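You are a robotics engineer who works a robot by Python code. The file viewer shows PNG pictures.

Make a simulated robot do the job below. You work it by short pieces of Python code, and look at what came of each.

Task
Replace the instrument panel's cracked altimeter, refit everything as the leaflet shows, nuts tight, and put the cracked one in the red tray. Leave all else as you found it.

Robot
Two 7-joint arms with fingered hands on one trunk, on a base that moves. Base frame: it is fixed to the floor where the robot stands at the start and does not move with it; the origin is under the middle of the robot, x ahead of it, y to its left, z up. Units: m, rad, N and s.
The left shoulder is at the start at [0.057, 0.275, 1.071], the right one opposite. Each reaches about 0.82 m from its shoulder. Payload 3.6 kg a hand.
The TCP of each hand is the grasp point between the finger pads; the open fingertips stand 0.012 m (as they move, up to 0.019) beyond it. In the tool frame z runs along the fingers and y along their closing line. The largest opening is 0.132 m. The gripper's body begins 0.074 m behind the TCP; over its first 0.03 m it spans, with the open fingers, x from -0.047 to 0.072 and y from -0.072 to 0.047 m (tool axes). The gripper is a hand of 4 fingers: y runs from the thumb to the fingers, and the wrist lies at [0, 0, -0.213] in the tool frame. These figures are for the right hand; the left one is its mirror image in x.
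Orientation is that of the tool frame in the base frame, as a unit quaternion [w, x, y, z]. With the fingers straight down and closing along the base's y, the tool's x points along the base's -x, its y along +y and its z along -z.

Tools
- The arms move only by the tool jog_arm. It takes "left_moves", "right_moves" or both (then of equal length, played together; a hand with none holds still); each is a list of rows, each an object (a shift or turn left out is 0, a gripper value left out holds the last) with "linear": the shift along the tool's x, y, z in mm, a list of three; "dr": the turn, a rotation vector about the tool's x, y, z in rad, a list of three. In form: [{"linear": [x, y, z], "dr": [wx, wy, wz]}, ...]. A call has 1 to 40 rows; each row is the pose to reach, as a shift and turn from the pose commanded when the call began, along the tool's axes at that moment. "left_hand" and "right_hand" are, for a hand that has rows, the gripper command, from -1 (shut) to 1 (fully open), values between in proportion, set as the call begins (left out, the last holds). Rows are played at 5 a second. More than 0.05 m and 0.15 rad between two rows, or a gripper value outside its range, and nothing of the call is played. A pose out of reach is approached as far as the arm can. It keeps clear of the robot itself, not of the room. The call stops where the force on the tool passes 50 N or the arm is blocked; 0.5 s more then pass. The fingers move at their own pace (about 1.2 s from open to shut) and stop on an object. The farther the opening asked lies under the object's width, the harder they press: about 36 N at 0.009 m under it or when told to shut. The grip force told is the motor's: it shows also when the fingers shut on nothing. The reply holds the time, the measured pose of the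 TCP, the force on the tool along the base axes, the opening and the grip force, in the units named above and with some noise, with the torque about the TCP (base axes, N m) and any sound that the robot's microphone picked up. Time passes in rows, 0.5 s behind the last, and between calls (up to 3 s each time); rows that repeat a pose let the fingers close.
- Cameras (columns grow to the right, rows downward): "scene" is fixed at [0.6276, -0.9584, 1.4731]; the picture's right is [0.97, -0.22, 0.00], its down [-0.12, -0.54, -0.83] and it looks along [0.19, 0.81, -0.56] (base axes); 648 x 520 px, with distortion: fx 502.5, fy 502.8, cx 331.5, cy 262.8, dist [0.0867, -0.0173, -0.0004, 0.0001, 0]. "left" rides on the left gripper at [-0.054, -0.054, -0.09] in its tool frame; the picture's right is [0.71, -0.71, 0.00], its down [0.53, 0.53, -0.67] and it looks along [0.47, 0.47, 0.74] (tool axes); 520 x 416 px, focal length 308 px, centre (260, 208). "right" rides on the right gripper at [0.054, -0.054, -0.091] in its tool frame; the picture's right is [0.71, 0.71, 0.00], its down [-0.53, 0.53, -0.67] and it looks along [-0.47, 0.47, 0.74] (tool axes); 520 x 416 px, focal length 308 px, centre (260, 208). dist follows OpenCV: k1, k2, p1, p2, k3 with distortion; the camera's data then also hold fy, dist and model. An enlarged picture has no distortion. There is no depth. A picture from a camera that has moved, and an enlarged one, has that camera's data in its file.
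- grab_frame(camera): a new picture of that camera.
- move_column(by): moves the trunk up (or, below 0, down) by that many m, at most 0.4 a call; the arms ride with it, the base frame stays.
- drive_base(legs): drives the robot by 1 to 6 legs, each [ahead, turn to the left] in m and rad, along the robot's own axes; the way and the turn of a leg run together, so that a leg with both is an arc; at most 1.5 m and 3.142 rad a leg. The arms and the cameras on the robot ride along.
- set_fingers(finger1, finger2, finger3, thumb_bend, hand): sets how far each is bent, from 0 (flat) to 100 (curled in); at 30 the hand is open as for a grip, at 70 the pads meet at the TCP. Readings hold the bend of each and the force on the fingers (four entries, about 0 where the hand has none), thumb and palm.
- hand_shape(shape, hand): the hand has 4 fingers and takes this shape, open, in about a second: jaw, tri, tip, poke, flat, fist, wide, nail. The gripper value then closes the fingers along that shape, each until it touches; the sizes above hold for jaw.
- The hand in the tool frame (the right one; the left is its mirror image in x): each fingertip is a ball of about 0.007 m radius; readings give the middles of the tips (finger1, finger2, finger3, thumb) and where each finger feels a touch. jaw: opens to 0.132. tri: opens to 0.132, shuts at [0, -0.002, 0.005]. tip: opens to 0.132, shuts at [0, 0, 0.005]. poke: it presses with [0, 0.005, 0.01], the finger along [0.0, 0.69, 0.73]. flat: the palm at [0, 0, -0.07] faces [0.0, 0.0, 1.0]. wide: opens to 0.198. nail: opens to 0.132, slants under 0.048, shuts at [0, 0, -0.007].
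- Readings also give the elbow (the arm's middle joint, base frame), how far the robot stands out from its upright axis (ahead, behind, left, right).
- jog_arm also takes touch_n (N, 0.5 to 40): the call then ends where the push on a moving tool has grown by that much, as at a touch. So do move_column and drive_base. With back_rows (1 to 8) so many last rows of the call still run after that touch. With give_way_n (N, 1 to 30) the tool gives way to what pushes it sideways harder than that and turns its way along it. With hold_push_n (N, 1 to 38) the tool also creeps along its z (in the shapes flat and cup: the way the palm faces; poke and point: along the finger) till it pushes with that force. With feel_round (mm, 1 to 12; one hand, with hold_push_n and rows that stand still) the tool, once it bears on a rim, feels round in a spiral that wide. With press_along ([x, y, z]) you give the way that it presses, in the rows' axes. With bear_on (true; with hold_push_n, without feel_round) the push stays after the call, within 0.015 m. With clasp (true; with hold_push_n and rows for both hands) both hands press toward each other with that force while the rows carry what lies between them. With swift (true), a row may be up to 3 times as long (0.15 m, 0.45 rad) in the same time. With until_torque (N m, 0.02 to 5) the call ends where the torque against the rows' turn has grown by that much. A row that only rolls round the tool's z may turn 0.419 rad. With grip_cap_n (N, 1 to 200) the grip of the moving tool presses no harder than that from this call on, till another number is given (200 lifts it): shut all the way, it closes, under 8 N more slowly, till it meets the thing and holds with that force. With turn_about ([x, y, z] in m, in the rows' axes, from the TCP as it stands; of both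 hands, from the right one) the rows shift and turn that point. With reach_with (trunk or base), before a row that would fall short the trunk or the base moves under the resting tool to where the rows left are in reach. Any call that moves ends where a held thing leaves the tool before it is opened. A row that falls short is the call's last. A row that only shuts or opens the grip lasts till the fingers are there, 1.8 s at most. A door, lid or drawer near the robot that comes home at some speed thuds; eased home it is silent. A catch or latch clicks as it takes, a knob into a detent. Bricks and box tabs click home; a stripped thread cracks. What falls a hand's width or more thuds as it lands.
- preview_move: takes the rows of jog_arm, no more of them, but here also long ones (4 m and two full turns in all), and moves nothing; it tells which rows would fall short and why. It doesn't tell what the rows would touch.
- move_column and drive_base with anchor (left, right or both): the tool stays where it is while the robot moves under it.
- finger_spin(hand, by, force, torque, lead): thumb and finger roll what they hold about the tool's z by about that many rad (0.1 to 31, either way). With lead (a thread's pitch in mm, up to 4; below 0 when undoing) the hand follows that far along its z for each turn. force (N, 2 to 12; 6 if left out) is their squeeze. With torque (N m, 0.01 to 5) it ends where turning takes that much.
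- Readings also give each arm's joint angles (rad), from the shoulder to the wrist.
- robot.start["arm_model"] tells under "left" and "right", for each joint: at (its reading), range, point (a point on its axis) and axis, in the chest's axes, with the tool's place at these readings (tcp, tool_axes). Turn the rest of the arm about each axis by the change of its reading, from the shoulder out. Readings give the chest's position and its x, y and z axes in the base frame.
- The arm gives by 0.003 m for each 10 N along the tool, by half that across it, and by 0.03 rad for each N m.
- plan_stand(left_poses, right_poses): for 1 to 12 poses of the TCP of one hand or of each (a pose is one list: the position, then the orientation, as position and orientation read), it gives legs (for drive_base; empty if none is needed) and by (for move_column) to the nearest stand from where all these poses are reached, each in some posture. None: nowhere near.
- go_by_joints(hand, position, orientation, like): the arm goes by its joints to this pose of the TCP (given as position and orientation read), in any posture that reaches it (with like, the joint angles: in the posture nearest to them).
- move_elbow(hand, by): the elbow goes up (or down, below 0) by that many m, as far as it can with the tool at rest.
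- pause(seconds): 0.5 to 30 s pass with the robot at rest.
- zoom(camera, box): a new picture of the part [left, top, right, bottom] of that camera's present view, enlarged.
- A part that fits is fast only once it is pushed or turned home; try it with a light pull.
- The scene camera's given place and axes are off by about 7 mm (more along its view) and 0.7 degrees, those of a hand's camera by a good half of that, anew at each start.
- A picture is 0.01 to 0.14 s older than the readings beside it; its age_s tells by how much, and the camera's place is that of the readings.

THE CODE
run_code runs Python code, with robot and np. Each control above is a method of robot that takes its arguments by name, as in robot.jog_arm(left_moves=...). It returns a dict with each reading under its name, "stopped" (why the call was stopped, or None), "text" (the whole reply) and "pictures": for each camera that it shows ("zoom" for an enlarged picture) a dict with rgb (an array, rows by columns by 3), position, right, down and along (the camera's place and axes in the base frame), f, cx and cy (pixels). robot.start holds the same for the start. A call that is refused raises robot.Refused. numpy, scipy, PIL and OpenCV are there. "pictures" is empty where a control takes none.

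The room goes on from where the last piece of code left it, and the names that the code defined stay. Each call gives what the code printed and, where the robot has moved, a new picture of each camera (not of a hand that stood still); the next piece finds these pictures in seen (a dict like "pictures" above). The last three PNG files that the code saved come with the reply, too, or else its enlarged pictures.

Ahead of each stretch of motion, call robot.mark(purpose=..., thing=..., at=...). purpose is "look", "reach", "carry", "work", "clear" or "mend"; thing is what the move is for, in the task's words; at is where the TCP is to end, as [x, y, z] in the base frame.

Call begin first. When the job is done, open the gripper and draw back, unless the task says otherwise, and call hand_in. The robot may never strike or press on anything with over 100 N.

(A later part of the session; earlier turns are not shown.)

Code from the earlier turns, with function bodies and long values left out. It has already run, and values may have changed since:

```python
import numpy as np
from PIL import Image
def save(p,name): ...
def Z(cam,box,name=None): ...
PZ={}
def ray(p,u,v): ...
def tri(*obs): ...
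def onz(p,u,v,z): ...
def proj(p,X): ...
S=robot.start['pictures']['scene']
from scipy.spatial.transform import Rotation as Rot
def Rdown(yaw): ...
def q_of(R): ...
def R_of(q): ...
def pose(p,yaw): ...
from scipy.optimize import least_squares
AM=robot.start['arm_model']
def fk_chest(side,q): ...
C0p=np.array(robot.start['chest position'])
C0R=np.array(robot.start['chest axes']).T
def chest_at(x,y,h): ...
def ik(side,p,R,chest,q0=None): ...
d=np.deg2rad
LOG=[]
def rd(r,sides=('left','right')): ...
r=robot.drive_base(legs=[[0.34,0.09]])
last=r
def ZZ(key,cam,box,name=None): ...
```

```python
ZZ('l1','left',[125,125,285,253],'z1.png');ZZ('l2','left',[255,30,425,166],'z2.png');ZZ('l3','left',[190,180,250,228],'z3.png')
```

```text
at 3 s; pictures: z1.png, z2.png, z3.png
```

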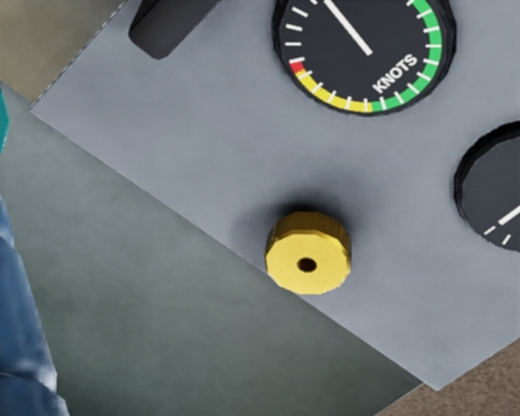

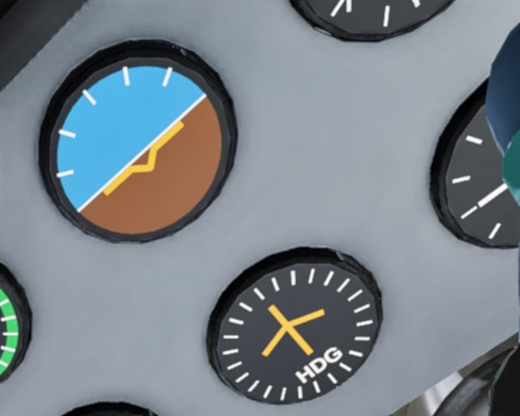

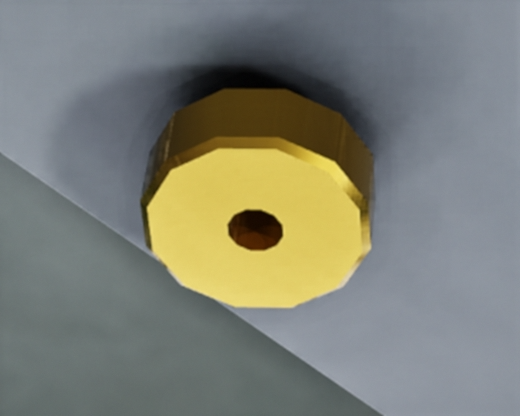

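```python
OBS=[]
def ob(key,**kw):
    for n,(u,v) in kw.items(): OBS.append((n,key,float(u),float(v)))
ob('s1',nutR=(324.5,260.5),green=(209,172),red=(116.5,106),blue=(257,81),black=(395,57),white=(365,143),c1=(74,405),c2=(622,294))
ob('s2',nutL=(270.5,73),c3=(60,113),c4=(477,53),knots=(388,157),hdg=(247,276))
ob('r1',c1=(96,46))
ob('r2',nutR=(78.5,149.5),green=(260.5,186.5),red=(418,210.5),blue=(338,275),black=(267.5,332))
ob('r3',nutL=(378.5,328),c4=(274,376),hdg=(201,165),knots=(222,288))
ob('r5',nutR=(113.5,56.5),green=(357,165),white=(162,326));ob('r6',blue=(353,56),black=(191,175));ob('r7',c2=(70,147))
ob('l1',c4=(31,112),c3=(438,390),knots=(368,52));ob('l2',hdg=(287,326));ob('l3',nutL=(256,230))
CAL={c:np.zeros(6) for c in('scene','left','right')}
def corr(p,cal=None,ex=None):
    c=CAL[p['cam']] if cal is None else cal
    if ex is not None: c=c+ex
    B=np.array([p['right'],p['down'],p['along']],float).T
    U,_,Vt=np.linalg.svd(B);B=U@Vt
    B2=B@Rot.from_rotvec(c[3:]).as_matrix()
    q=dict(p);q['position']=np.array(p['position'])+B@c[:3];q['right'],q['down'],q['along']=B2.T
    return q
SAMEZ=[['green','red','blue','black','white'],['c1','c2','c3','c4'],['nutL','nutR'],['knots','hdg']]
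FIX=[]   # (point, axis, value, sigma)
PT={}
def bundle(verbose=True):
    names=sorted({o[0] for o in OBS});cams=['scene','left','right']
    def gid(k):
        p=PZ[k];return (p['cam'],)+tuple(np.round(np.array(p['position'])/0.004).astype(int)) if 'g' not in p else p['g']
    groups=sorted({gid(o[1]) for o in OBS if PZ[o[1]]['cam']!='scene'},key=str)
    X0=[]
    for n in names:
        o=[(corr(PZ[k]),u,v) for m,k,u,v in OBS if m==n]
        X0.append(PT[n] if n in PT else (tri(*o)[0] if len(o)>1 else onz(*o[0],0.866)))
    x0=np.r_[np.concatenate([CAL[c] for c in cams]),np.zeros(6*len(groups)),np.ravel(X0)]
    ng=len(groups)
    def f(x,show=False):
        cal={c:x[6*i:6*i+6] for i,c in enumerate(cams)};G=x[18:18+6*ng].reshape(-1,6);P=dict(zip(names,x[18+6*ng:].reshape(-1,3)))
        cache={};res=[]
        for n,k,u,v in OBS:
            if k not in cache: cache[k]=corr(PZ[k],cal[PZ[k]['cam']],None if PZ[k]['cam']=='scene' else G[groups.index(gid(k))])
            e=(proj(cache[k],P[n])-[u,v]);res+=list(e/1.3)
            if show and np.abs(e).max()>2.5: print('  big',n,k,e.round(1))
        for c in cams:
            s=1 if c=='scene' else 0.55
            res+=list(cal[c][:3]/(0.005*s))+list(cal[c][3:]/(0.008*s))
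        res+=list((G[:,:3]/0.0002).ravel())+list((G[:,3:]/0.0007).ravel())
        for g in SAMEZ:
            g=[n for n in g if n in P]
            if len(g)>1:
                z=np.array([P[n][2] for n in g]);res+=list((z-z.mean())/0.0002)
        for n,a,v,s in FIX: res.append((P[n][a]-v)/s)
        return np.array(res)
    s=least_squares(f,x0,x_scale=0.001,loss='soft_l1',f_scale=2.0)
    f(s.x,True)
    cov=np.linalg.pinv(s.jac.T@s.jac);sd=np.sqrt(np.diag(cov))
    for i,c in enumerate(cams):
        CAL[c]=s.x[6*i:6*i+6]
        if verbose: print(c,(CAL[c]*1000).round(1),'+-',(sd[6*i:6*i+6]*1000).round(1))
    for i,n in enumerate(names):
        j=18+6*ng+3*i;PT[n]=s.x[j:j+3]
        if verbose: print(n,PT[n],(sd[j:j+3]*1000).round(1))
    print('cost',s.cost,'n',len(OBS))
bundle()

# ---- motion helpers
CMD={}
def meas(r,s): return np.array(r[s+'_position']),R_of(r[s+'_orientation'])
def sync(s,r=None):
    CMD[s]=meas(last if r is None else r,s)
sync('left');sync('right')
def gval(w): return float(np.clip(w/0.066-1,-1,1))
def curve(pts,rad=0.03):
    pts=[np.array(p,float) for p in pts];out=[pts[0]]
    for i in range(1,len(pts)-1):
        a,b,c=pts[i-1],pts[i],pts[i+1];la,lc=np.linalg.norm(b-a),np.linalg.norm(c-b)
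        ra=min(rad,la*(0.5 if i>1 else 0.6));rc=min(rad,lc*(0.5 if i<len(pts)-2 else 0.6))
        A=b+(a-b)/la*ra;C=b+(c-b)/lc*rc
        for t in np.linspace(0,1,12): out.append((1-t)**2*A+2*t*(1-t)*b+t*t*C)
    out.append(pts[-1]);out=np.array(out)
    s=np.r_[0,np.cumsum(np.linalg.norm(np.diff(out,axis=0),axis=1))]
    return out,s
def ease(n):
    if n<=2: return np.arange(1,n+1)/n
    k=min(2.5,n/2);i=np.arange(n)+0.5
    w=np.minimum(1,np.minimum((i+0.3)/k,(n-i+0.3)/k));return np.cumsum(w)/w.sum()
def plan(s,pts,R1=None,step=0.04,rstep=0.14,n=None,rad=0.03,rspan=(0,1)):
    p0,R0=CMD[s];R1=R0 if R1 is None else R1
    c,sl=curve([p0]+list(pts),rad);rv=Rot.from_matrix(R0.T@R1).as_rotvec();ang=np.linalg.norm(rv)
    m=1
    while True:
        u=ease(m if n is None else n);du=np.diff(np.r_[0,u]).max()
        if n is not None or (du*sl[-1]<=step and du*ang/(rspan[1]-rspan[0])<=rstep): break
        m+=1
    return [(np.array([np.interp(t*sl[-1],sl,c[:,j]) for j in range(3)]),R0@Rot.from_rotvec(rv*np.clip((t-rspan[0])/(rspan[1]-rspan[0]),0,1)).as_matrix()) for t in u]
def rows(s,poses):
    p0,R0=CMD[s]
    return [{'linear':[float(a) for a in R0.T@(p-p0)*1000],'dr':[float(a) for a in Rot.from_matrix(R0.T@R).as_rotvec()]} for p,R in poses]
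def play(L=None,R=None,lw=None,rw=None,quiet=False,**kw):
    global last
    if L and R:
        n=max(len(L),len(R));L=L+[L[-1]]*(n-len(L));R=R+[R[-1]]*(n-len(R))
    a={}
    if L: a['left_moves']=rows('left',L)
    if R: a['right_moves']=rows('right',R)
    if lw is not None: a['left_hand']=gval(lw)
    if rw is not None: a['right_hand']=gval(rw)
    r=robot.jog_arm(**a,**kw);last=r;LOG.append(r['text'])
    for s,P in(('left',L),('right',R)):
        if P:
            CMD[s]=P[-1];p,Rm=meas(r,s)
            if not quiet: print(s,'meas-cmd mm',((p-P[-1][0])*1000).round(1),'rot mrad',(Rot.from_matrix(Rm@P[-1][1].T).as_rotvec()*1000).round(1))
            if r['stopped'] or 'hold_push_n' in kw or 'give_way_n' in kw: CMD[s]=(p,P[-1][1])
    if not quiet or r['stopped']: rd(r,[s for s,P in(('left',L),('right',R)) if P])
    ex=[l for l in r['text'].split('\n') if not l.startswith(('left_','right_','t:','trunk','robot x','stands','chest'))]
    if ex: print('  NOTE',ex)
    return r
def hold(s,n=1): return [CMD[s]]*n
```

```text
big hdg s2 [ 3.4 -0.1]
scene [ 0.9 -2.5  5.7 -8.7 -0.3  4.8] +- [3.4 3.1 3.8 2.5 2.9 2.7]
left [ 2.1  0.5 -2.4  3.3 -0.3  1.7] +- [2.3 2.  2.3 4.2 4.1 3.3]
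right [-0.1 -0.9  1.7 -4.4 -3.2  1.8] +- [2.  2.1 2.2 2.2 2.8 1.9]
black [ 0.7428 -0.0555  0.8849] [2.  2.1 2.2]
blue [ 0.6945 -0.0595  0.885 ] [2.  2.1 2.2]
c1 [ 0.6202 -0.1935  0.8643] [2.1 2.1 2.3]
c2 [ 0.7953 -0.1784  0.8644] [2.  2.1 2.3]
c3 [0.5834 0.2356 0.8644] [2.3 2.7 2.3]
c4 [0.7582 0.2495 0.8644] [2.2 2.6 2.3]
green [ 0.6724 -0.1094  0.885 ] [2.1 2.1 2.2]
hdg [0.6495 0.075  0.8704] [2.1 2.3 2.2]
knots [0.7103 0.1552 0.8704] [2.2 2.3 2.2]
nutL [0.6707 0.2169 0.8816] [2.2 2.5 2.2]
nutR [ 0.7031 -0.1615  0.8816] [2.1 2.1 2.2]
red [ 0.6462 -0.0636  0.8849] [2.1 2.1 2.2]
white [ 0.7242 -0.1053  0.885 ] [2.  2.1 2.2]
cost 15.326023557544977 n 34
at 3 s; pictures: none, as the robot has not moved
```

```python
YR=d(140);YL=d(50)
robot.mark(purpose='reach',thing='white knob and left nut',at=[0.7242,-0.1053,0.925])
r=robot.hand_shape(shape='tip',hand='left');last=r
print(r['left_fingertips'],r['left_bend'])
PR=plan('right',[(0.7242,-0.1053,0.98),(0.7242,-0.1053,0.925)],Rdown(YR),rad=0.06)
PL=plan('left',[(0.6707,0.2169,0.98),(0.6707,0.2169,0.925)],Rdown(YL),n=len(PR),rad=0.06)
print(len(PR))
pv=robot.preview_move(left_moves=rows('left',PL),right_moves=rows('right',PR));print(pv['text'])
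```

```text
[[-0.0931, -0.0005, -0.0071], [0.0006, 0.0732, 0.0049], [0.0928, -0.0005, -0.0069], [0.0002, -0.0734, 0.0057]] [9.0, 30.0, 9.0, 22.0]
19
every row is in reach
left fingertips at the last pose, as now bent (base frame): [[0.729, 0.289, 0.932], [0.614, 0.264, 0.92], [0.61, 0.146, 0.932], [0.726, 0.17, 0.92]]
right fingertips at the last pose, as now bent (base frame): [[0.779, -0.152, 0.921], [0.677, -0.16, 0.92], [0.669, -0.059, 0.92], [0.771, -0.049, 0.921]]
at 4 s; pictures: scene
```

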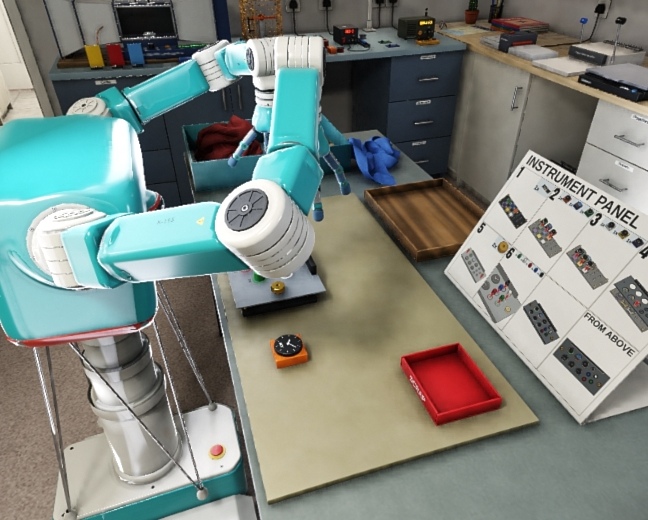

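```python
r=play(L=PL,R=PR,lw=0.048,rw=0.040)
print(r['left_fingertips'],r['right_fingertips'],r['left_joint angles'],r['right_joint angles'],r['chest position'])
```

```text
left meas-cmd mm [-1.8  0.1  0. ] rot mrad [ 1.8  0.8 -5.3]
right meas-cmd mm [ 0.  -0.6  1.5] rot mrad [-2.1 -5.6  0.2]
left p [0.6689 0.217  0.925 ] yaw 49.69 z-axis [-0.0008  0.0018 -1.    ] F [0.7, -0.2, -0.1] M [0.01, 0.02, -0.01] w 0.0489 gf 0.1 ff [0.0, 0.1, 0.0, 0.0, 0.1, 0.0]
right p [ 0.7242 -0.1059  0.9265] yaw 140.01 z-axis [ 0.0056 -0.0021 -1.    ] F [0.2, -0.1, -0.5] M [0.0, 0.0, 0.01] w 0.0404 gf 0.2 ff [0.1, 0.1, 0.1, 0.1, 0.0, 0.0]
t 8.6 stopped None
  NOTE ["left joints allow a turn about the tool's z of: [3.665, -2.269]", "right joints allow a turn about the tool's z of: [2.269, -3.665]"]
[[-0.0935, -0.0003, -0.0059], [-0.0006, 0.0313, 0.0046], [0.0964, 0.0002, -0.0084], [-0.0009, -0.0313, 0.0049]] [[0.0257, -0.0004, 0.0054], [0.0001, 0.0251, 0.0054], [-0.0266, -0.0004, 0.0052], [-0.0003, -0.0272, 0.0044]] [1.686, 1.082, -1.246, 2.229, -1.304, 1.532, 0.712] [1.504, 0.939, -1.021, 2.117, -1.405, 1.73, 0.731] [0.3553, 0.0161, 1.0477]
at 9 s; pictures: scene, right, left
```

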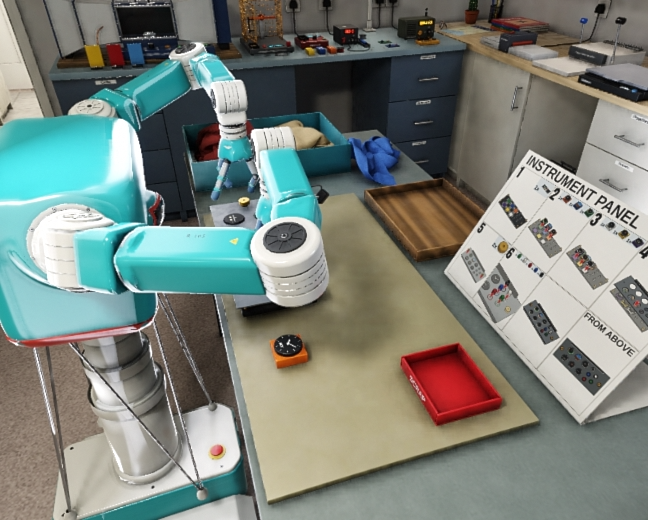

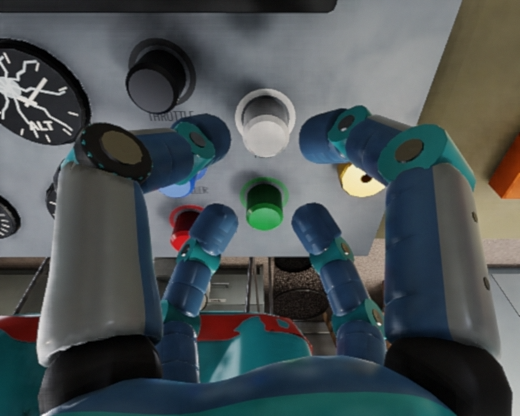

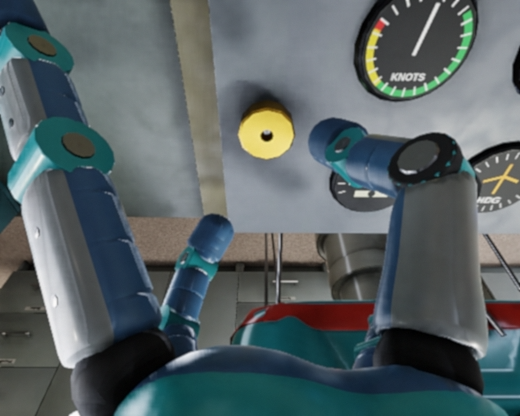

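```python
ZZ('r8','right',[215,80,315,160],'z1.png');ZZ('r9','right',[160,170,300,282],'z2.png');ZZ('r10','right',[110,30,220,118],'z3.png')
```

```text
at 9 s; pictures: z1.png, z2.png, z3.png
```

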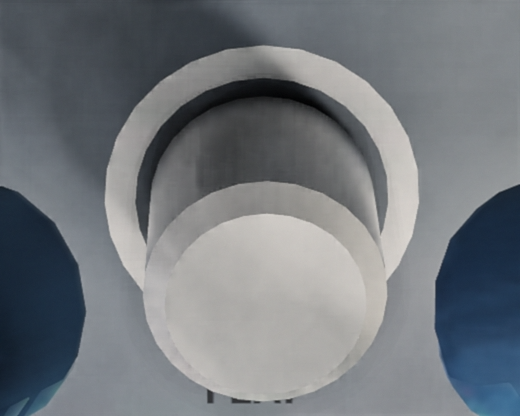

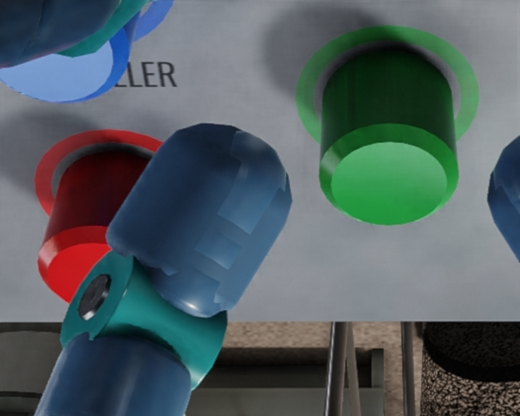

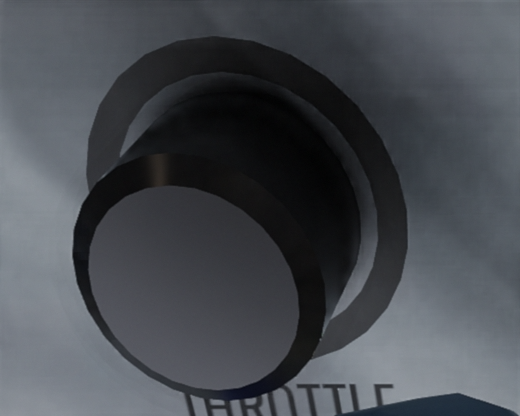

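```python
ZZ('l4','left',[220,90,320,170],'z1.png');ZZ('l5','left',[360,0,520,128],'z2.png');ZZ('r11','right',[300,160,430,264],'z3.png');_=ZZ('l6','left',[440,140,520,204])
```

```text
at 9 s; pictures: z1.png, z2.png, z3.png
```

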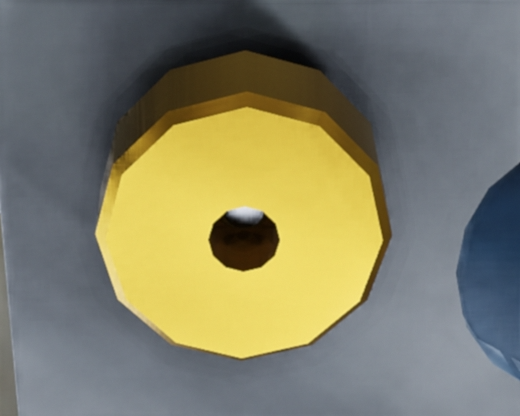

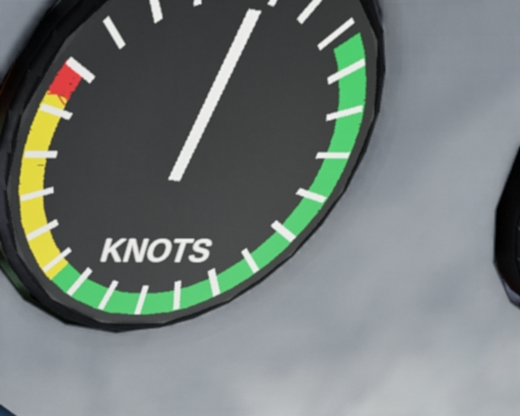

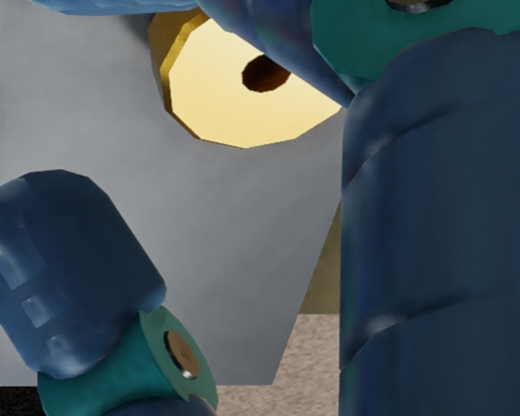

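```python
import cv2
from scipy.ndimage import map_coordinates,gaussian_filter
def projN(p,X):
    X=np.asarray(X)-np.array(p['position']);z=X@np.array(p['along'])
    return np.stack([p['cx']+p['f']*(X@np.array(p['right']))/z,p['cy']+p['f']*(X@np.array(p['down']))/z],-1)
def fitcirc(p,c,r,band=0.0008,draw=None,fixr=False):
    q=corr(p);img=gaussian_filter(p['rgb'].astype(float),(0.8,0.8,0));c=np.array(c,float);H,W=img.shape[:2]
    th=np.linspace(0,2*np.pi,120,endpoint=False);D=np.stack([np.cos(th),np.sin(th),0*th],1)
    for it,b in enumerate((band,band*0.6,band*0.4)):
        rr=r+np.linspace(-b,b,41);X=c+rr[None,:,None]*D[:,None,:];uv=projN(q,X)
        ok=((uv[...,0]>1)&(uv[...,0]<W-2)&(uv[...,1]>1)&(uv[...,1]<H-2)).all(1)
        V=np.stack([map_coordinates(img[...,k],[uv[...,1],uv[...,0]],order=1,mode='nearest') for k in range(3)],-1)
        G=np.linalg.norm(np.gradient(V,axis=1),axis=2);j=G[:,2:-2].argmax(1)+2;g=G.max(1)
        ok&=g>0.25*np.median(g[ok])
        E=X[np.arange(120),j][ok][:,:2];r0=r
        s=least_squares(lambda x:np.r_[np.linalg.norm(E-x[:2],axis=1)-x[2],(x[2]-r0)*(100 if fixr else 0)],[c[0],c[1],r],loss='cauchy',f_scale=0.00012,x_scale=0.001)
        c[:2]=s.x[:2];r=s.x[2]
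    inl=(np.abs(s.fun[:-1])<0.0002).sum()
    if draw:
        im=p['rgb'].copy()
        for u,v in projN(q,c+r*D): cv2.circle(im,(int(round(u)),int(round(v))),1,(255,0,255),-1)
        Image.fromarray(im).save(draw)
    return c,r,inl
def obc(key,name,u,v,z,r,**kw):
    p=PZ[key];c,r,inl=fitcirc(p,onz(corr(p),u,v,z),r,**kw);uv=proj(corr(p),c)
    OBS[:]=[o for o in OBS if not(o[0]==name and o[1]==key)];OBS.append((name,key,uv[0],uv[1]))
    print(key,name,uv.round(1),'r %.2f'%(r*1000),'inl',inl,c)
zk=0.885;zn=0.8816
obc('r8','white',265,308,zk,0.0092);obc('r9','green',389,183,zk,0.0092);obc('r10','black',194,288,zk,0.0092)
obc('r5','white',162,326,zk,0.0092);obc('r5','green',357,165,zk,0.0092);obc('r6','blue',353,56,zk,0.0092);obc('r6','black',191,175,zk,0.0092)
obc('l4','nutL',244,239,zn,0.0032,band=0.0005);ob('l5',knots=(174,180));ob('r11',nutR=(266.5,73),c1=(272,384))
bundle()
```

```text
r8 white [264.9 307.5] r 9.11 inl 109 [ 0.7275 -0.1074  0.885 ]
r9 green [388.6 184.7] r 9.09 inl 112 [ 0.675  -0.1118  0.885 ]
r10 black [194.4 292.1] r 9.13 inl 120 [ 0.7457 -0.0569  0.885 ]
r5 white [163.3 327.1] r 9.89 inl 54 [ 0.7238 -0.105   0.885 ]
r5 green [354.5 166. ] r 9.03 inl 114 [ 0.6726 -0.1094  0.885 ]
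r6 blue [354.9  57.4] r 9.34 inl 71 [ 0.6944 -0.0588  0.885 ]
r6 black [193.4 177. ] r 9.17 inl 64 [ 0.7428 -0.0546  0.885 ]
l4 nutL [243.7 239. ] r 3.28 inl 120 [0.6742 0.212  0.8816]
  big hdg s2 [ 4.9 -0.7]
scene [-1.5 -0.9  8.1 -5.9  4.3  5.7] +- [2.6 2.5 3.5 2.1 2.5 2.4]
left [-4.3  0.2 -3.5  6.8  6.9  1.8] +- [1.3 1.6 1.9 3.6 3.6 3.4]
right [-1.5 -0.2  2.1 -7.5 -5.3  2.4] +- [0.7 1.4 1.6 1.7 2.4 1.7]
black [ 0.7452 -0.0559  0.8869] [0.3 0.5 2.1]
blue [ 0.6973 -0.0599  0.8868] [0.4 0.5 2.1]
c1 [ 0.623  -0.1936  0.8658] [0.5 0.4 2.1]
c2 [ 0.7976 -0.1787  0.8659] [0.4 0.4 2.2]
c3 [0.5883 0.2357 0.8659] [0.9 1.3 2.2]
c4 [0.7624 0.25   0.8659] [1.  1.2 2.2]
green [ 0.6754 -0.11    0.8869] [0.4 0.3 2.1]
hdg [0.6539 0.0765 0.8713] [0.8 0.9 2.1]
knots [0.7145 0.1561 0.8715] [0.8 1.  2.1]
nutL [0.6754 0.2177 0.8827] [0.8 1.  2.1]
nutR [ 0.7059 -0.1616  0.8827] [0.4 0.3 2.1]
red [ 0.6492 -0.064   0.8867] [0.6 0.6 2.1]
white [ 0.727  -0.1058  0.8868] [0.4 0.3 2.1]
cost 31.349472640943826 n 41
at 9 s; pictures: none, as the robot has not moved
```

```python
def tipsw(r,s):
    p,R=meas(r,s);return p+np.array(r[s+'_fingertips'])@R.T
def drawsph(im,q,X,rad,col=(255,0,255)):
    v=X-q['position'];D=np.linalg.norm(v);v/=D;a=np.cross(v,[0.3,0.2,0.9]);a/=np.linalg.norm(a);b=np.cross(v,a)
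    rc=rad*np.sqrt(1-(rad/D)**2);cc=X-v*rad*rad/D
    for t in np.linspace(0,6.283,60):
        u,w=proj(q,cc+rc*(np.cos(t)*a+np.sin(t)*b));cv2.circle(im,(int(round(u)),int(round(w))),1,col,-1)
p=ZZ('tmp','right',[170,100,370,260]);im=p['rgb'].copy()
for X in tipsw(last,'right'): drawsph(im,corr(p),X,0.007)
Image.fromarray(im).resize((1040,832)).save('z1.png')
p=ZZ('tmp','left',[170,100,370,260]);im=p['rgb'].copy()
for X in tipsw(last,'left'): drawsph(im,corr(p),X,0.007)
Image.fromarray(im).resize((1040,832)).save('z2.png')
```

```text
at 9 s; pictures: z1.png, z2.png
```

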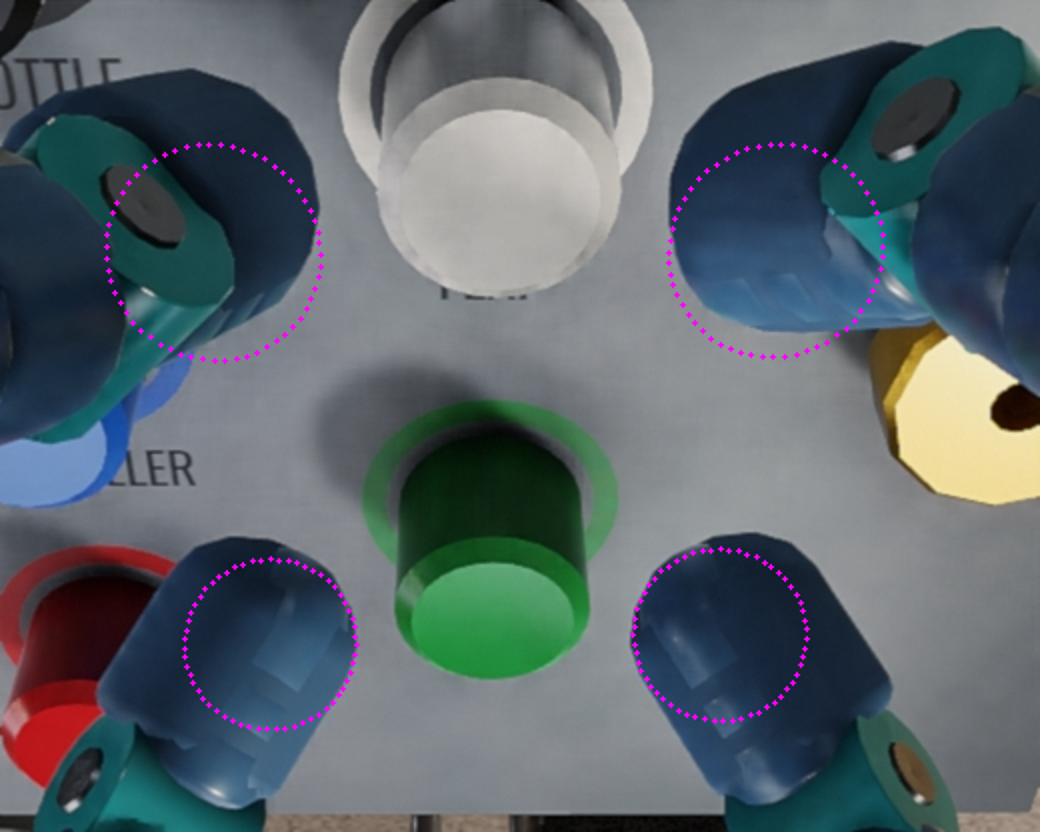

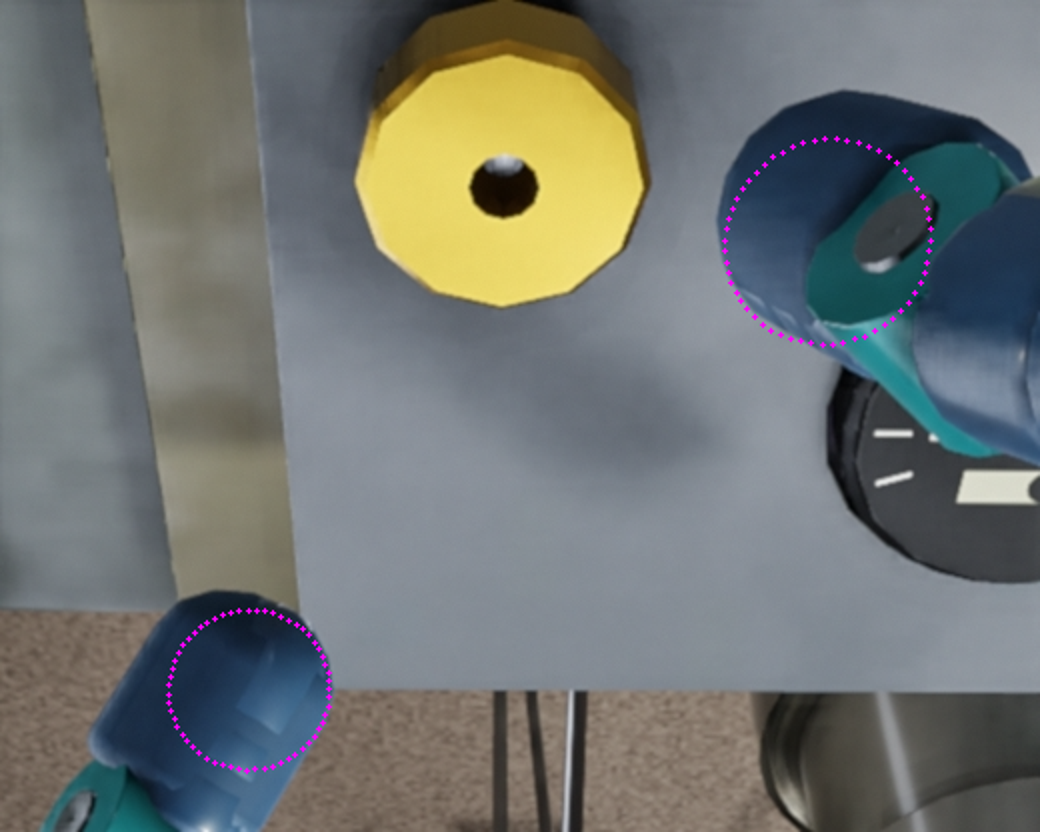

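```python
sync('left');sync('right')
robot.mark(purpose='reach',thing='white knob and left nut',at=[0.7270,-0.1058,0.882])
w=PT['white'];nl=PT['nutL']
PR=plan('right',[(w[0],w[1],0.905),(w[0],w[1],0.882)],Rdown(YR),step=0.012,rad=0.01)
PL=plan('left',[(nl[0],nl[1],0.905),(nl[0],nl[1],0.882)],Rdown(YL),n=len(PR),rad=0.01)
r=play(L=PL,R=PR,touch_n=4)
print(r['left_fingertips'],r['right_fingertips'])
```

```text
left meas-cmd mm [ 0.7  0.  -0.8] rot mrad [ 0.8 -1.8  5.4]
right meas-cmd mm [-1.9  1.2 -0.8] rot mrad [-0.5  4.4  2.1]
left p [0.6761 0.2177 0.8812] yaw 50.31 z-axis [ 0.0018  0.0009 -1.    ] F [-0.5, 1.1, 1.3] M [0.0, 0.02, 0.02] w 0.0489 gf 0.0 ff [0.0, 0.0, 0.0, 0.0, 0.0, 0.0]
right p [ 0.7251 -0.1046  0.8812] yaw 140.12 z-axis [-0.0044 -0.0005 -1.    ] F [-0.5, 1.0, 0.1] M [0.0, 0.0, -0.03] w 0.0404 gf 0.0 ff [0.0, 0.1, 0.0, 0.1, 0.0, 0.0]
t 11.0 stopped None
  NOTE ["left joints allow a turn about the tool's z of: [3.665, -2.269]", "right joints allow a turn about the tool's z of: [2.269, -3.665]"]
[[-0.0935, -0.0003, -0.0059], [-0.0006, 0.0313, 0.0046], [0.0964, 0.0002, -0.0084], [-0.0009, -0.0313, 0.0049]] [[0.0257, -0.0004, 0.0054], [0.0001, 0.0251, 0.0054], [-0.0266, -0.0004, 0.0052], [-0.0003, -0.0272, 0.0044]]
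at 11 s; pictures: scene, right, left
```

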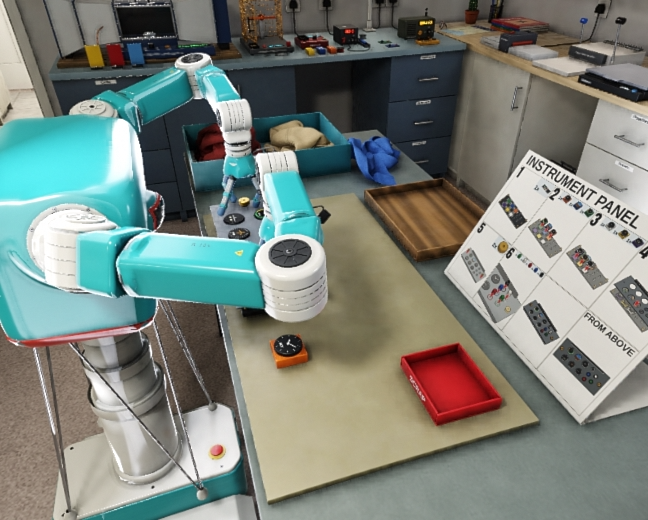

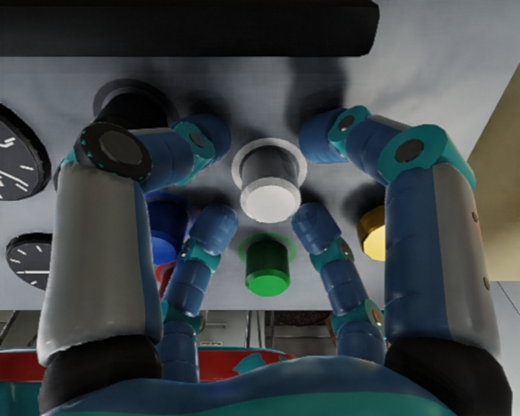

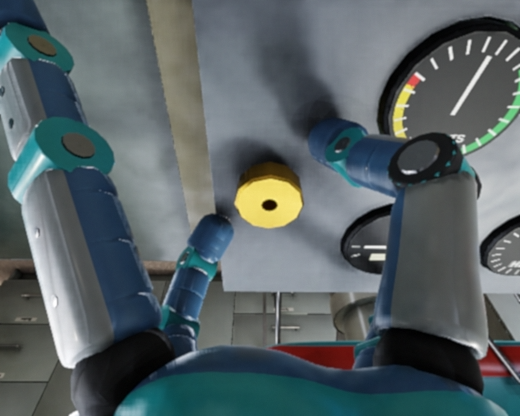

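```python
ZZ('r12','right',[215,130,325,218+12]);ZZ('r13','right',[218,222,318,302]);ZZ('l7','left',[218,155,318,235]);ZZ('l8','left',[380,20,520,132])
def obp(key,name,r,**kw):
    p=PZ[key];uv=proj(corr(p),PT[name]);obc(key,name,uv[0],uv[1],PT[name][2],r,**kw)
obp('r12','white',0.0091,draw='z1.png');obp('r13','green',0.0091);obp('l7','nutL',0.0033,band=0.0008,draw='z2.png')
save(PZ['l8'],'z3.png')
bundle()
for i in range(3):
    p=robot.grab_frame(camera='right');print(p['pictures']['right']['position'],p['pictures']['right']['along'],list(p.keys()))
```

```text
r12 white [261.8 312.5] r 8.95 inl 104 [ 0.7279 -0.1058  0.8868]
r13 green [258.7 335.9] r 8.95 inl 119 [ 0.6762 -0.11    0.8869]
l7 nutL [267.6 261.2] r 3.24 inl 120 [0.6763 0.2181 0.8827]
  big hdg s2 [ 4.7 -0.7]
scene [-1.5 -0.4  7.5 -6.   4.4  5.4] +- [2.6 2.5 3.4 2.1 2.5 2.5]
left [-4.4  0.5 -3.5  9.   7.1  1.4] +- [1.2 1.6 1.9 3.4 3.2 3.2]
right [-1.7 -0.4  2.5 -6.6 -4.6  2.7] +- [0.6 1.4 1.6 1.6 2.3 1.6]
black [ 0.7452 -0.0557  0.8859] [0.3 0.4 2.1]
blue [ 0.6973 -0.0598  0.8858] [0.4 0.5 2.1]
c1 [ 0.6229 -0.1937  0.8649] [0.5 0.4 2.1]
c2 [ 0.7976 -0.1788  0.865 ] [0.4 0.4 2.1]
c3 [0.5882 0.2357 0.865 ] [0.9 1.3 2.1]
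c4 [0.7624 0.2503 0.865 ] [1.  1.2 2.1]
green [ 0.6753 -0.1099  0.886 ] [0.4 0.3 2.1]
hdg [0.6538 0.0763 0.8706] [0.8 0.9 2.1]
knots [0.7145 0.1561 0.8707] [0.7 1.  2.1]
nutL [0.6752 0.2179 0.8817] [0.8 1.  2.1]
nutR [ 0.7058 -0.1617  0.8818] [0.4 0.3 2.1]
red [ 0.6491 -0.064   0.8858] [0.6 0.6 2.1]
white [ 0.727  -0.1057  0.8858] [0.4 0.3 2.1]
cost 34.30518493397605 n 44
[ 0.8029 -0.0976  0.9706] [-0.6695 -0.0582 -0.7406] ['stopped', 'text', 'taken', 'pictures']
[ 0.8029 -0.0976  0.9706] [-0.6695 -0.0582 -0.7406] ['stopped', 'text', 'taken', 'pictures']
[ 0.8029 -0.0976  0.9706] [-0.6695 -0.0582 -0.7406] ['stopped', 'text', 'taken', 'pictures']
at 11 s; pictures: z1.png, z2.png, z3.png
```

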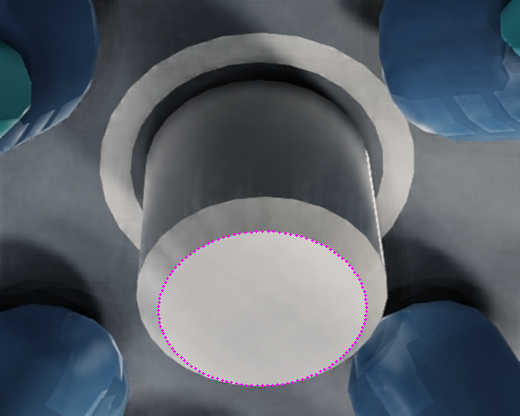

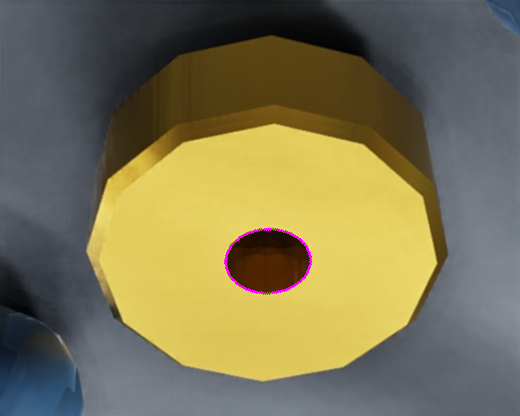

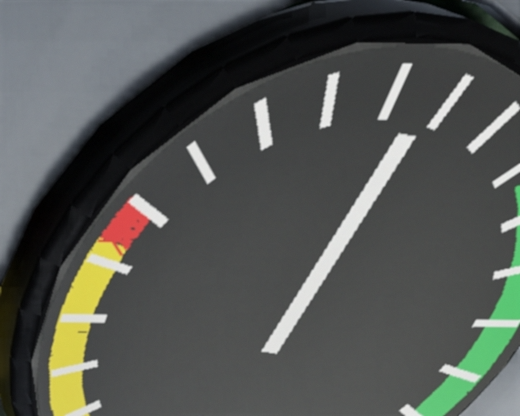

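```python
ob('l8',knots=(270,352))
robot.mark(purpose='reach',thing='white knob',at=[0.7267,-0.1066,0.8812])
sync('right')
tgt=np.array([0.7267,-0.1066,0.8812])
r=play(R=[(tgt,CMD['right'][1])]*4,rw=0.0,grip_cap_n=25)
print(r['text'])
```

```text
right meas-cmd mm [ 0.8  0.6 -1.1] rot mrad [0. 0. 0.]
right p [ 0.7275 -0.106   0.8801] yaw 140.12 z-axis [-0.0044 -0.0005 -1.    ] F [0.2, -0.4, 1.6] M [0.01, 0.04, -0.01] w 0.017 gf 17.4 ff [1.6, 1.8, 1.4, 0.2, 1.1, 0.0]
t 12.2 stopped None
  NOTE ["right joints allow a turn about the tool's z of: [2.269, -3.665]"]
t: 12.2
left_position: [0.6761, 0.2179, 0.8814]
left_orientation: [0.001, -0.425, 0.905, 0.0]
left_wrist_force: [0.3, -0.5, 0.4]
left_mean force: [-0.2, 0.01, 0.06]
left_wrist_torque: [0.01, -0.02, 0.02]
left_grip_width: 0.0489
left_grip_force: 0.1
left_shape: tip
left_bend: [8.0, 55.0, 5.0, 55.0]
left_finger forces: [0.1, 0.0, 0.0, 0.1, 0.0, 0.1]
left_fingertips: [[-0.0935, -0.0003, -0.0059], [-0.0006, 0.0313, 0.0046], [0.0964, 0.0002, -0.0084], [-0.0009, -0.0313, 0.0049]]
left_joint angles: [1.604, 1.056, -1.302, 2.234, -1.431, 1.478, 0.724]
left_elbow: [0.6049, 0.4959, 1.1177]
right_position: [0.7275, -0.106, 0.8801]
right_orientation: [0.001, 0.94, -0.341, -0.002]
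right_wrist_force: [0.2, -0.4, 1.6]
right_mean force: [0.72, 0.24, 0.09]
right_wrist_torque: [0.01, 0.04, -0.01]
right_grip_width: 0.017
right_grip_force: 17.4
right_shape: jaw
right_bend: [64.0, 64.0, 64.0, 64.0]
right_finger forces: [1.6, 1.8, 1.4, 0.2, 1.1, 0.0]
right_fingertips: [[0.016, 0.0002, 0.0055], [-0.0004, 0.0163, 0.0066], [-0.0167, 0.0001, 0.0066], [-0.0006, -0.0169, 0.0064]]
right_touch: [[0.0112, -0.0001, 0.0056], [-0.0001, 0.0112, 0.0063], [-0.0111, -0.0001, 0.0052], [-0.0002, -0.0112, 0.0064]]
right_joint angles: [1.422, 0.925, -1.075, 2.126, -1.506, 1.676, 0.712]
right_elbow: [0.7033, -0.3927, 1.0643]
right joints allow a turn about the tool's z of: [2.269, -3.665]
trunk travel left (down, up): [-0.325, 0.351]
robot x, y, heading: [0.3379, 0.0107, 0.094]
stands out: [0.484, 0.261, 0.521, 0.503]
chest position: [0.3552, 0.0161, 1.0477]
chest axes: [[0.9925, 0.0933, -0.0789], [-0.0936, 0.9956, 0.0], [0.0785, 0.0074, 0.9969]]
at 12 s; pictures: scene, right
```

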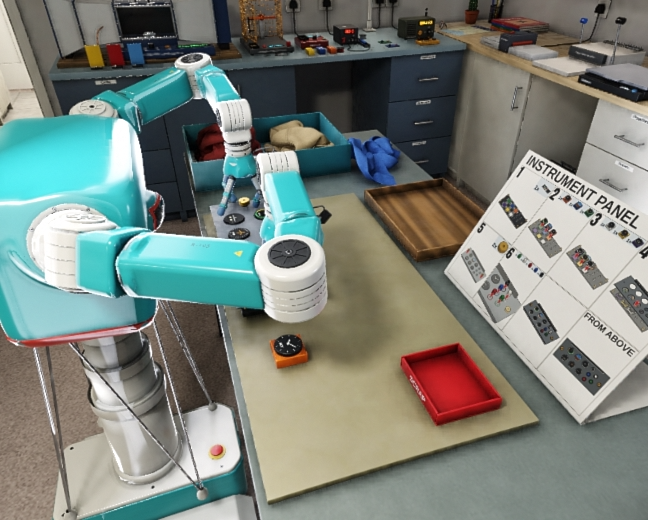

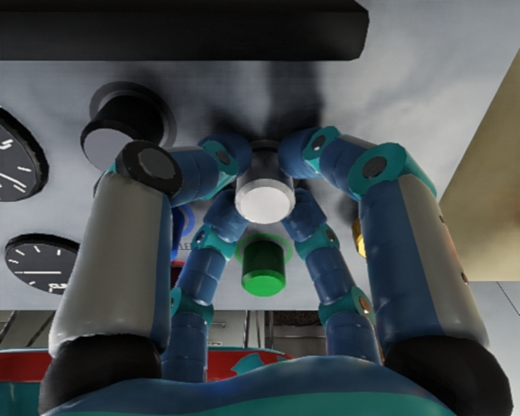

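```python
GR={}  # grasp records
GR['white']=meas(last,'right')
robot.mark(purpose='work',thing='white knob',at=[0.7275,-0.106,0.890])
p0,R0=CMD['right']
r=play(R=[(p0+[0,0,z],R0) for z in (0.002,0.0045,0.007,0.010)])
print(r['right_fingertips'],r.get('right_touch'))
```

```text
right meas-cmd mm [ 1.3 -0.7  1.1] rot mrad [-0.  -0.  -1.9]
right p [ 0.728  -0.1073  0.8923] yaw 140.01 z-axis [-0.0044 -0.0005 -1.    ] F [-0.1, 0.2, -0.4] M [0.0, -0.03, 0.04] w 0.0181 gf 17.6 ff [14.6, 16.8, 19.1, 0.1, 16.3, 0.0]
t 13.5 stopped None
  NOTE ["right joints allow a turn about the tool's z of: [2.269, -3.665]", 'heard: pop']
[[0.0128, -0.0006, 0.0035], [-0.0007, 0.0141, 0.0039], [-0.0159, 0.0006, 0.0049], [-0.0005, -0.0146, 0.0039]] [[0.0093, 0.0006, 0.0043], [-0.0003, 0.0107, 0.004], [-0.0129, 0.0004, 0.0047], [-0.0014, -0.0111, 0.0046]]
at 13 s; pictures: scene, right
```

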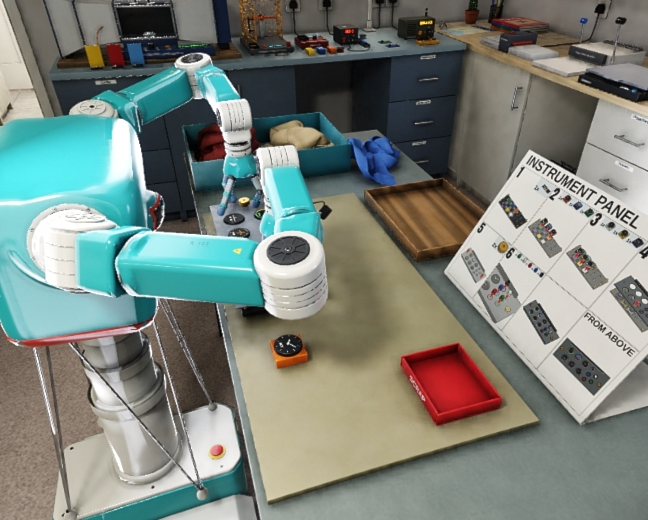

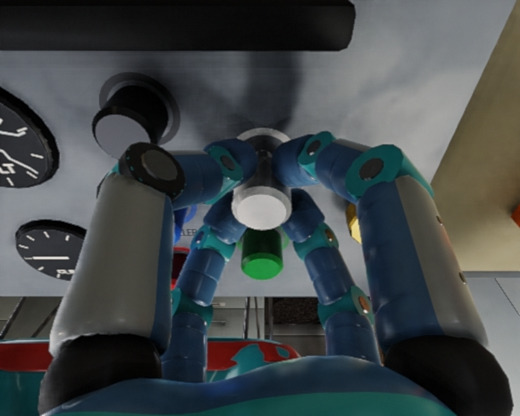

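```python
def chk(cam,name,r,z=None,half=45,draw=None,X=None,band=0.002):
    g=robot.grab_frame(camera=cam)['pictures'][cam];g['cam']=cam
    X=PT[name] if X is None else np.array(X)
    u,v=proj(corr(g),X);u=int(np.clip(u,half*1.25,520-half*1.25));v=int(np.clip(v,half,416-half))
    p=ZZ('tmp',cam,[int(u-half*1.25),v-half,int(u+half*1.25),v+half])
    c,rr,inl=fitcirc(p,X,r,band=band,draw=draw);print(name,c,'d mm',((c-X)*1000).round(1),'r %.2f'%(rr*1000),inl);return c,rr
chk('left','nutL',0.0033,band=0.001);chk('right','black',0.0091,band=0.001,draw='z1.png')
ZZ('tmp','right',[200,120,330,240],'z2.png');ZZ('tmp','scene',[225,270,345,366],'z3.png');
```

```text
nutL [0.6756 0.2181 0.8817] d mm [0.4 0.1 0. ] r 3.26 120
black [ 0.7447 -0.0566  0.8859] d mm [-0.4 -0.9  0. ] r 9.11 75
at 13 s; pictures: z1.png, z2.png, z3.png
```

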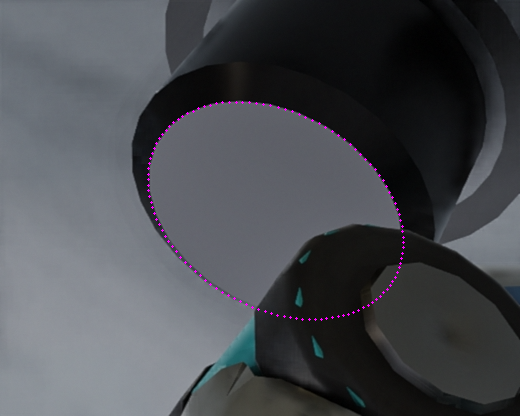

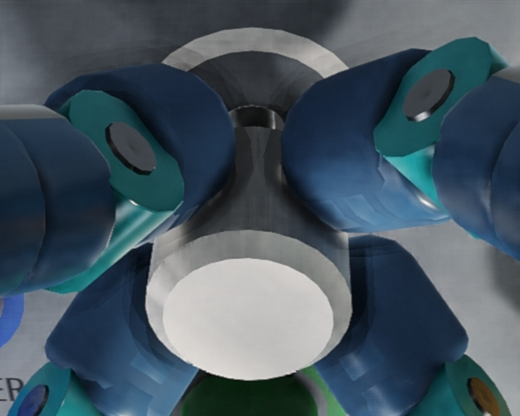

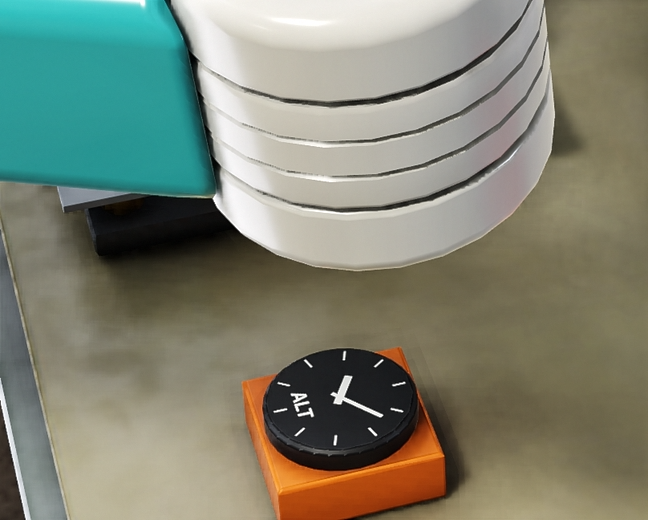

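```python
print(tri((corr(PZ['s1']),113,458),(corr(PZ['r1']),115,33)))
print(proj(PZ['tmp'],onz(PZ['s1'],74,405,0.865)),proj(PZ['tmp'],onz(PZ['s1'],113,458,0.833)))
sC=corr(PZ['sC']);sB=corr(PZ['sB'])
zm=0.832
for uv in[(191,456),(508,380)]:print('spare bottom',onz(sC,*uv,zm))
for z in(0.850,0.852,0.854):print(z,[onz(sC,*uv,z)[:2] for uv in[(186,373),(505,303),(421,95),(114,161)]])
for uv in[(249,452),(545,371),(81,176)]:print('tray bottom',onz(sB,*uv,zm))
for z in(0.857,):print(z,[onz(sB,*uv,z)[:2] for uv in[(254,401),(556,318),(358,62),(86,127)]])
S['cam']='scene'
for n,uv in dict(matBR=(539,421),matBL=(355,194),matFL=(197,207),wood1=(415,262),wood2=(366,206),box=(195,193),box2=(350,172)).items(): print(n,onz(corr(S),*uv,zm))
```

```text
(array([ 0.6328, -0.1814,  0.8322]), [np.float64(0.5), np.float64(0.5)])
[ 64.7343 208.7319] [ 98.8389 255.0714]
spare bottom [ 0.6769 -0.3324  0.832 ]
spare bottom [ 0.731  -0.3275  0.832 ]
0.85 [array([ 0.6774, -0.3315]), array([ 0.731 , -0.3278]), array([ 0.7265, -0.2747]), array([ 0.6726, -0.2788])]
0.852 [array([ 0.6772, -0.3335]), array([ 0.7307, -0.3298]), array([ 0.7262, -0.2769]), array([ 0.6724, -0.281 ])]
0.854 [array([ 0.6771, -0.3355]), array([ 0.7303, -0.3318]), array([ 0.7259, -0.279 ]), array([ 0.6723, -0.2832])]
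tray bottom [ 0.8958 -0.5033  0.832 ]
tray bottom [ 1.0042 -0.4957  0.832 ]
tray bottom [ 0.8845 -0.3762  0.832 ]
0.857 [array([ 0.8945, -0.5031]), array([ 1.0037, -0.4947]), array([ 0.9931, -0.3681]), array([ 0.8842, -0.3766])]
matBR [ 1.0502 -0.5282  0.832 ]
matBL [0.9858 0.2808 0.832 ]
matFL [0.5531 0.3031 0.832 ]
wood1 [ 1.0259 -0.0798  0.832 ]
wood2 [0.9954 0.2045 0.832 ]
box [0.5492 0.3896 0.832 ]
box2 [1.0107 0.4282 0.832 ]
at 13 s; pictures: none, as the robot has not moved
```

```python
PARK={'white':(0.84,-0.225),'green':(0.865,-0.275),'black':(0.94,-0.225),'blue':(0.89,-0.225),'red':(0.915,-0.275)}
RR=Rdown(YR)
x,y=PARK['white']
robot.mark(purpose='carry',thing='white knob',at=[x,y,0.847])
p0=CMD['right'][0]
r=play(R=plan('right',[(p0[0],p0[1],0.925),(x,y,0.925),(x,y,0.854)],RR,rad=0.03))
r=play(R=plan('right',[(x,y,0.840)],n=7),touch_n=3)
print(r['right_fingertips'],r.get('right_touch'))
```

```text
right meas-cmd mm [ 1.5 -0.9 -0.7] rot mrad [0.2 6.3 2.1]
right p [ 0.8415 -0.2259  0.8533] yaw 140.12 z-axis [-0.0063  0.0002 -1.    ] F [0.4, 0.0, 0.5] M [-0.02, -0.02, -0.02] w 0.0175 gf 18.3 ff [12.8, 13.5, 18.6, 0.0, 18.4, 0.0]
t 15.8 stopped None
  NOTE ["right joints allow a turn about the tool's z of: [2.793, -3.142]"]
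right meas-cmd mm [ 1.  -0.7  4.2] rot mrad [1.4 3.8 2.1]
right p [ 0.841  -0.2257  0.8442] yaw 140.12 z-axis [-0.0038  0.0014 -1.    ] F [-0.5, -0.8, 0.6] M [0.02, -0.02, 0.01] w 0.0186 gf 21.6 ff [15.0, 16.5, 24.4, 0.0, 25.1, 0.0]
t 17.5 stopped stopped in row 6 (right hand): the force on the tool changed by as much as was asked; the commanded pose now lies on the row's line, as far along as the tool got
  NOTE ["right joints allow a turn about the tool's z of: [2.793, -3.142]", "stopped in row 6 (right hand): the force on the tool changed by as much as was asked; the commanded pose now lies on the row's line, as far along as the tool got"]
[[0.0128, -0.0006, 0.0035], [0.0002, 0.0127, 0.0031], [-0.0159, 0.0006, 0.0049], [0.0001, -0.0146, 0.0054]] [[0.0094, -0.0011, 0.0037], [-0.0011, 0.0092, 0.0031], [-0.0131, -0.0007, 0.0059], [-0.0006, -0.0121, 0.0049]]
at 18 s; pictures: scene, right
```

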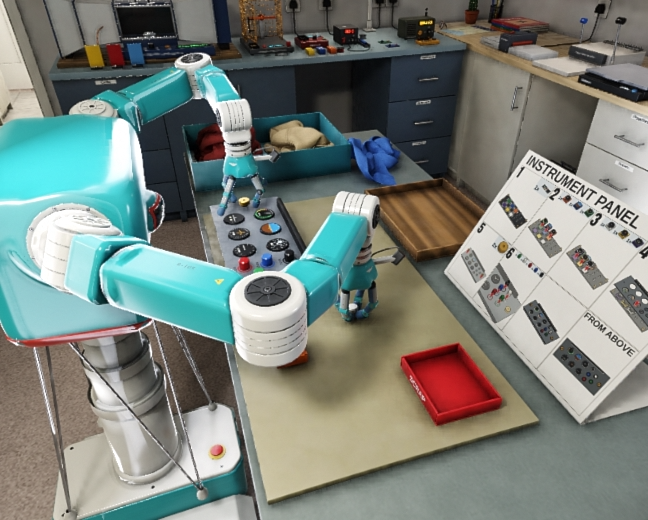

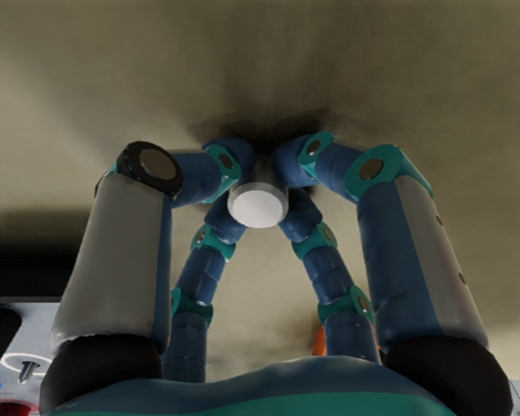

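```python
PK={'white':meas(last,'right')[0]}
def knob_reach(n):
    k=PT[n];p0=CMD['right'][0]
    robot.mark(purpose='reach',thing=n+' knob',at=[float(k[0]),float(k[1]),0.882])
    P=hold('right',2)+plan('right',[(p0[0],p0[1],0.928),(k[0],k[1],0.928),(k[0],k[1],0.882)],RR,rad=0.025)
    return play(R=P,rw=0.040)
r=knob_reach('green')
chk('right','green',0.0091,band=0.001,draw='z1.png')
ZZ('shaft1','right',[200,20,330,124],'z2.png');ZZ('tmp','scene',[320,270,400,334],'z3.png');
```

```text
right meas-cmd mm [-0.8  1.2  0.3] rot mrad [1.4 3.8 0.2]
right p [ 0.6745 -0.1087  0.8823] yaw 140.01 z-axis [-0.0038  0.0014 -1.    ] F [-1.1, 0.0, 0.3] M [0.01, -0.01, 0.0] w 0.0392 gf 0.0 ff [0.1, 0.0, 0.0, 0.1, 0.0, 0.0]
t 21.4 stopped None
  NOTE ["right joints allow a turn about the tool's z of: [2.094, -3.84]"]
green [ 0.6757 -0.1095  0.886 ] d mm [0.5 0.5 0. ] r 9.20 64
at 21 s; pictures: scene, right, z1.png, z2.png, z3.png
```

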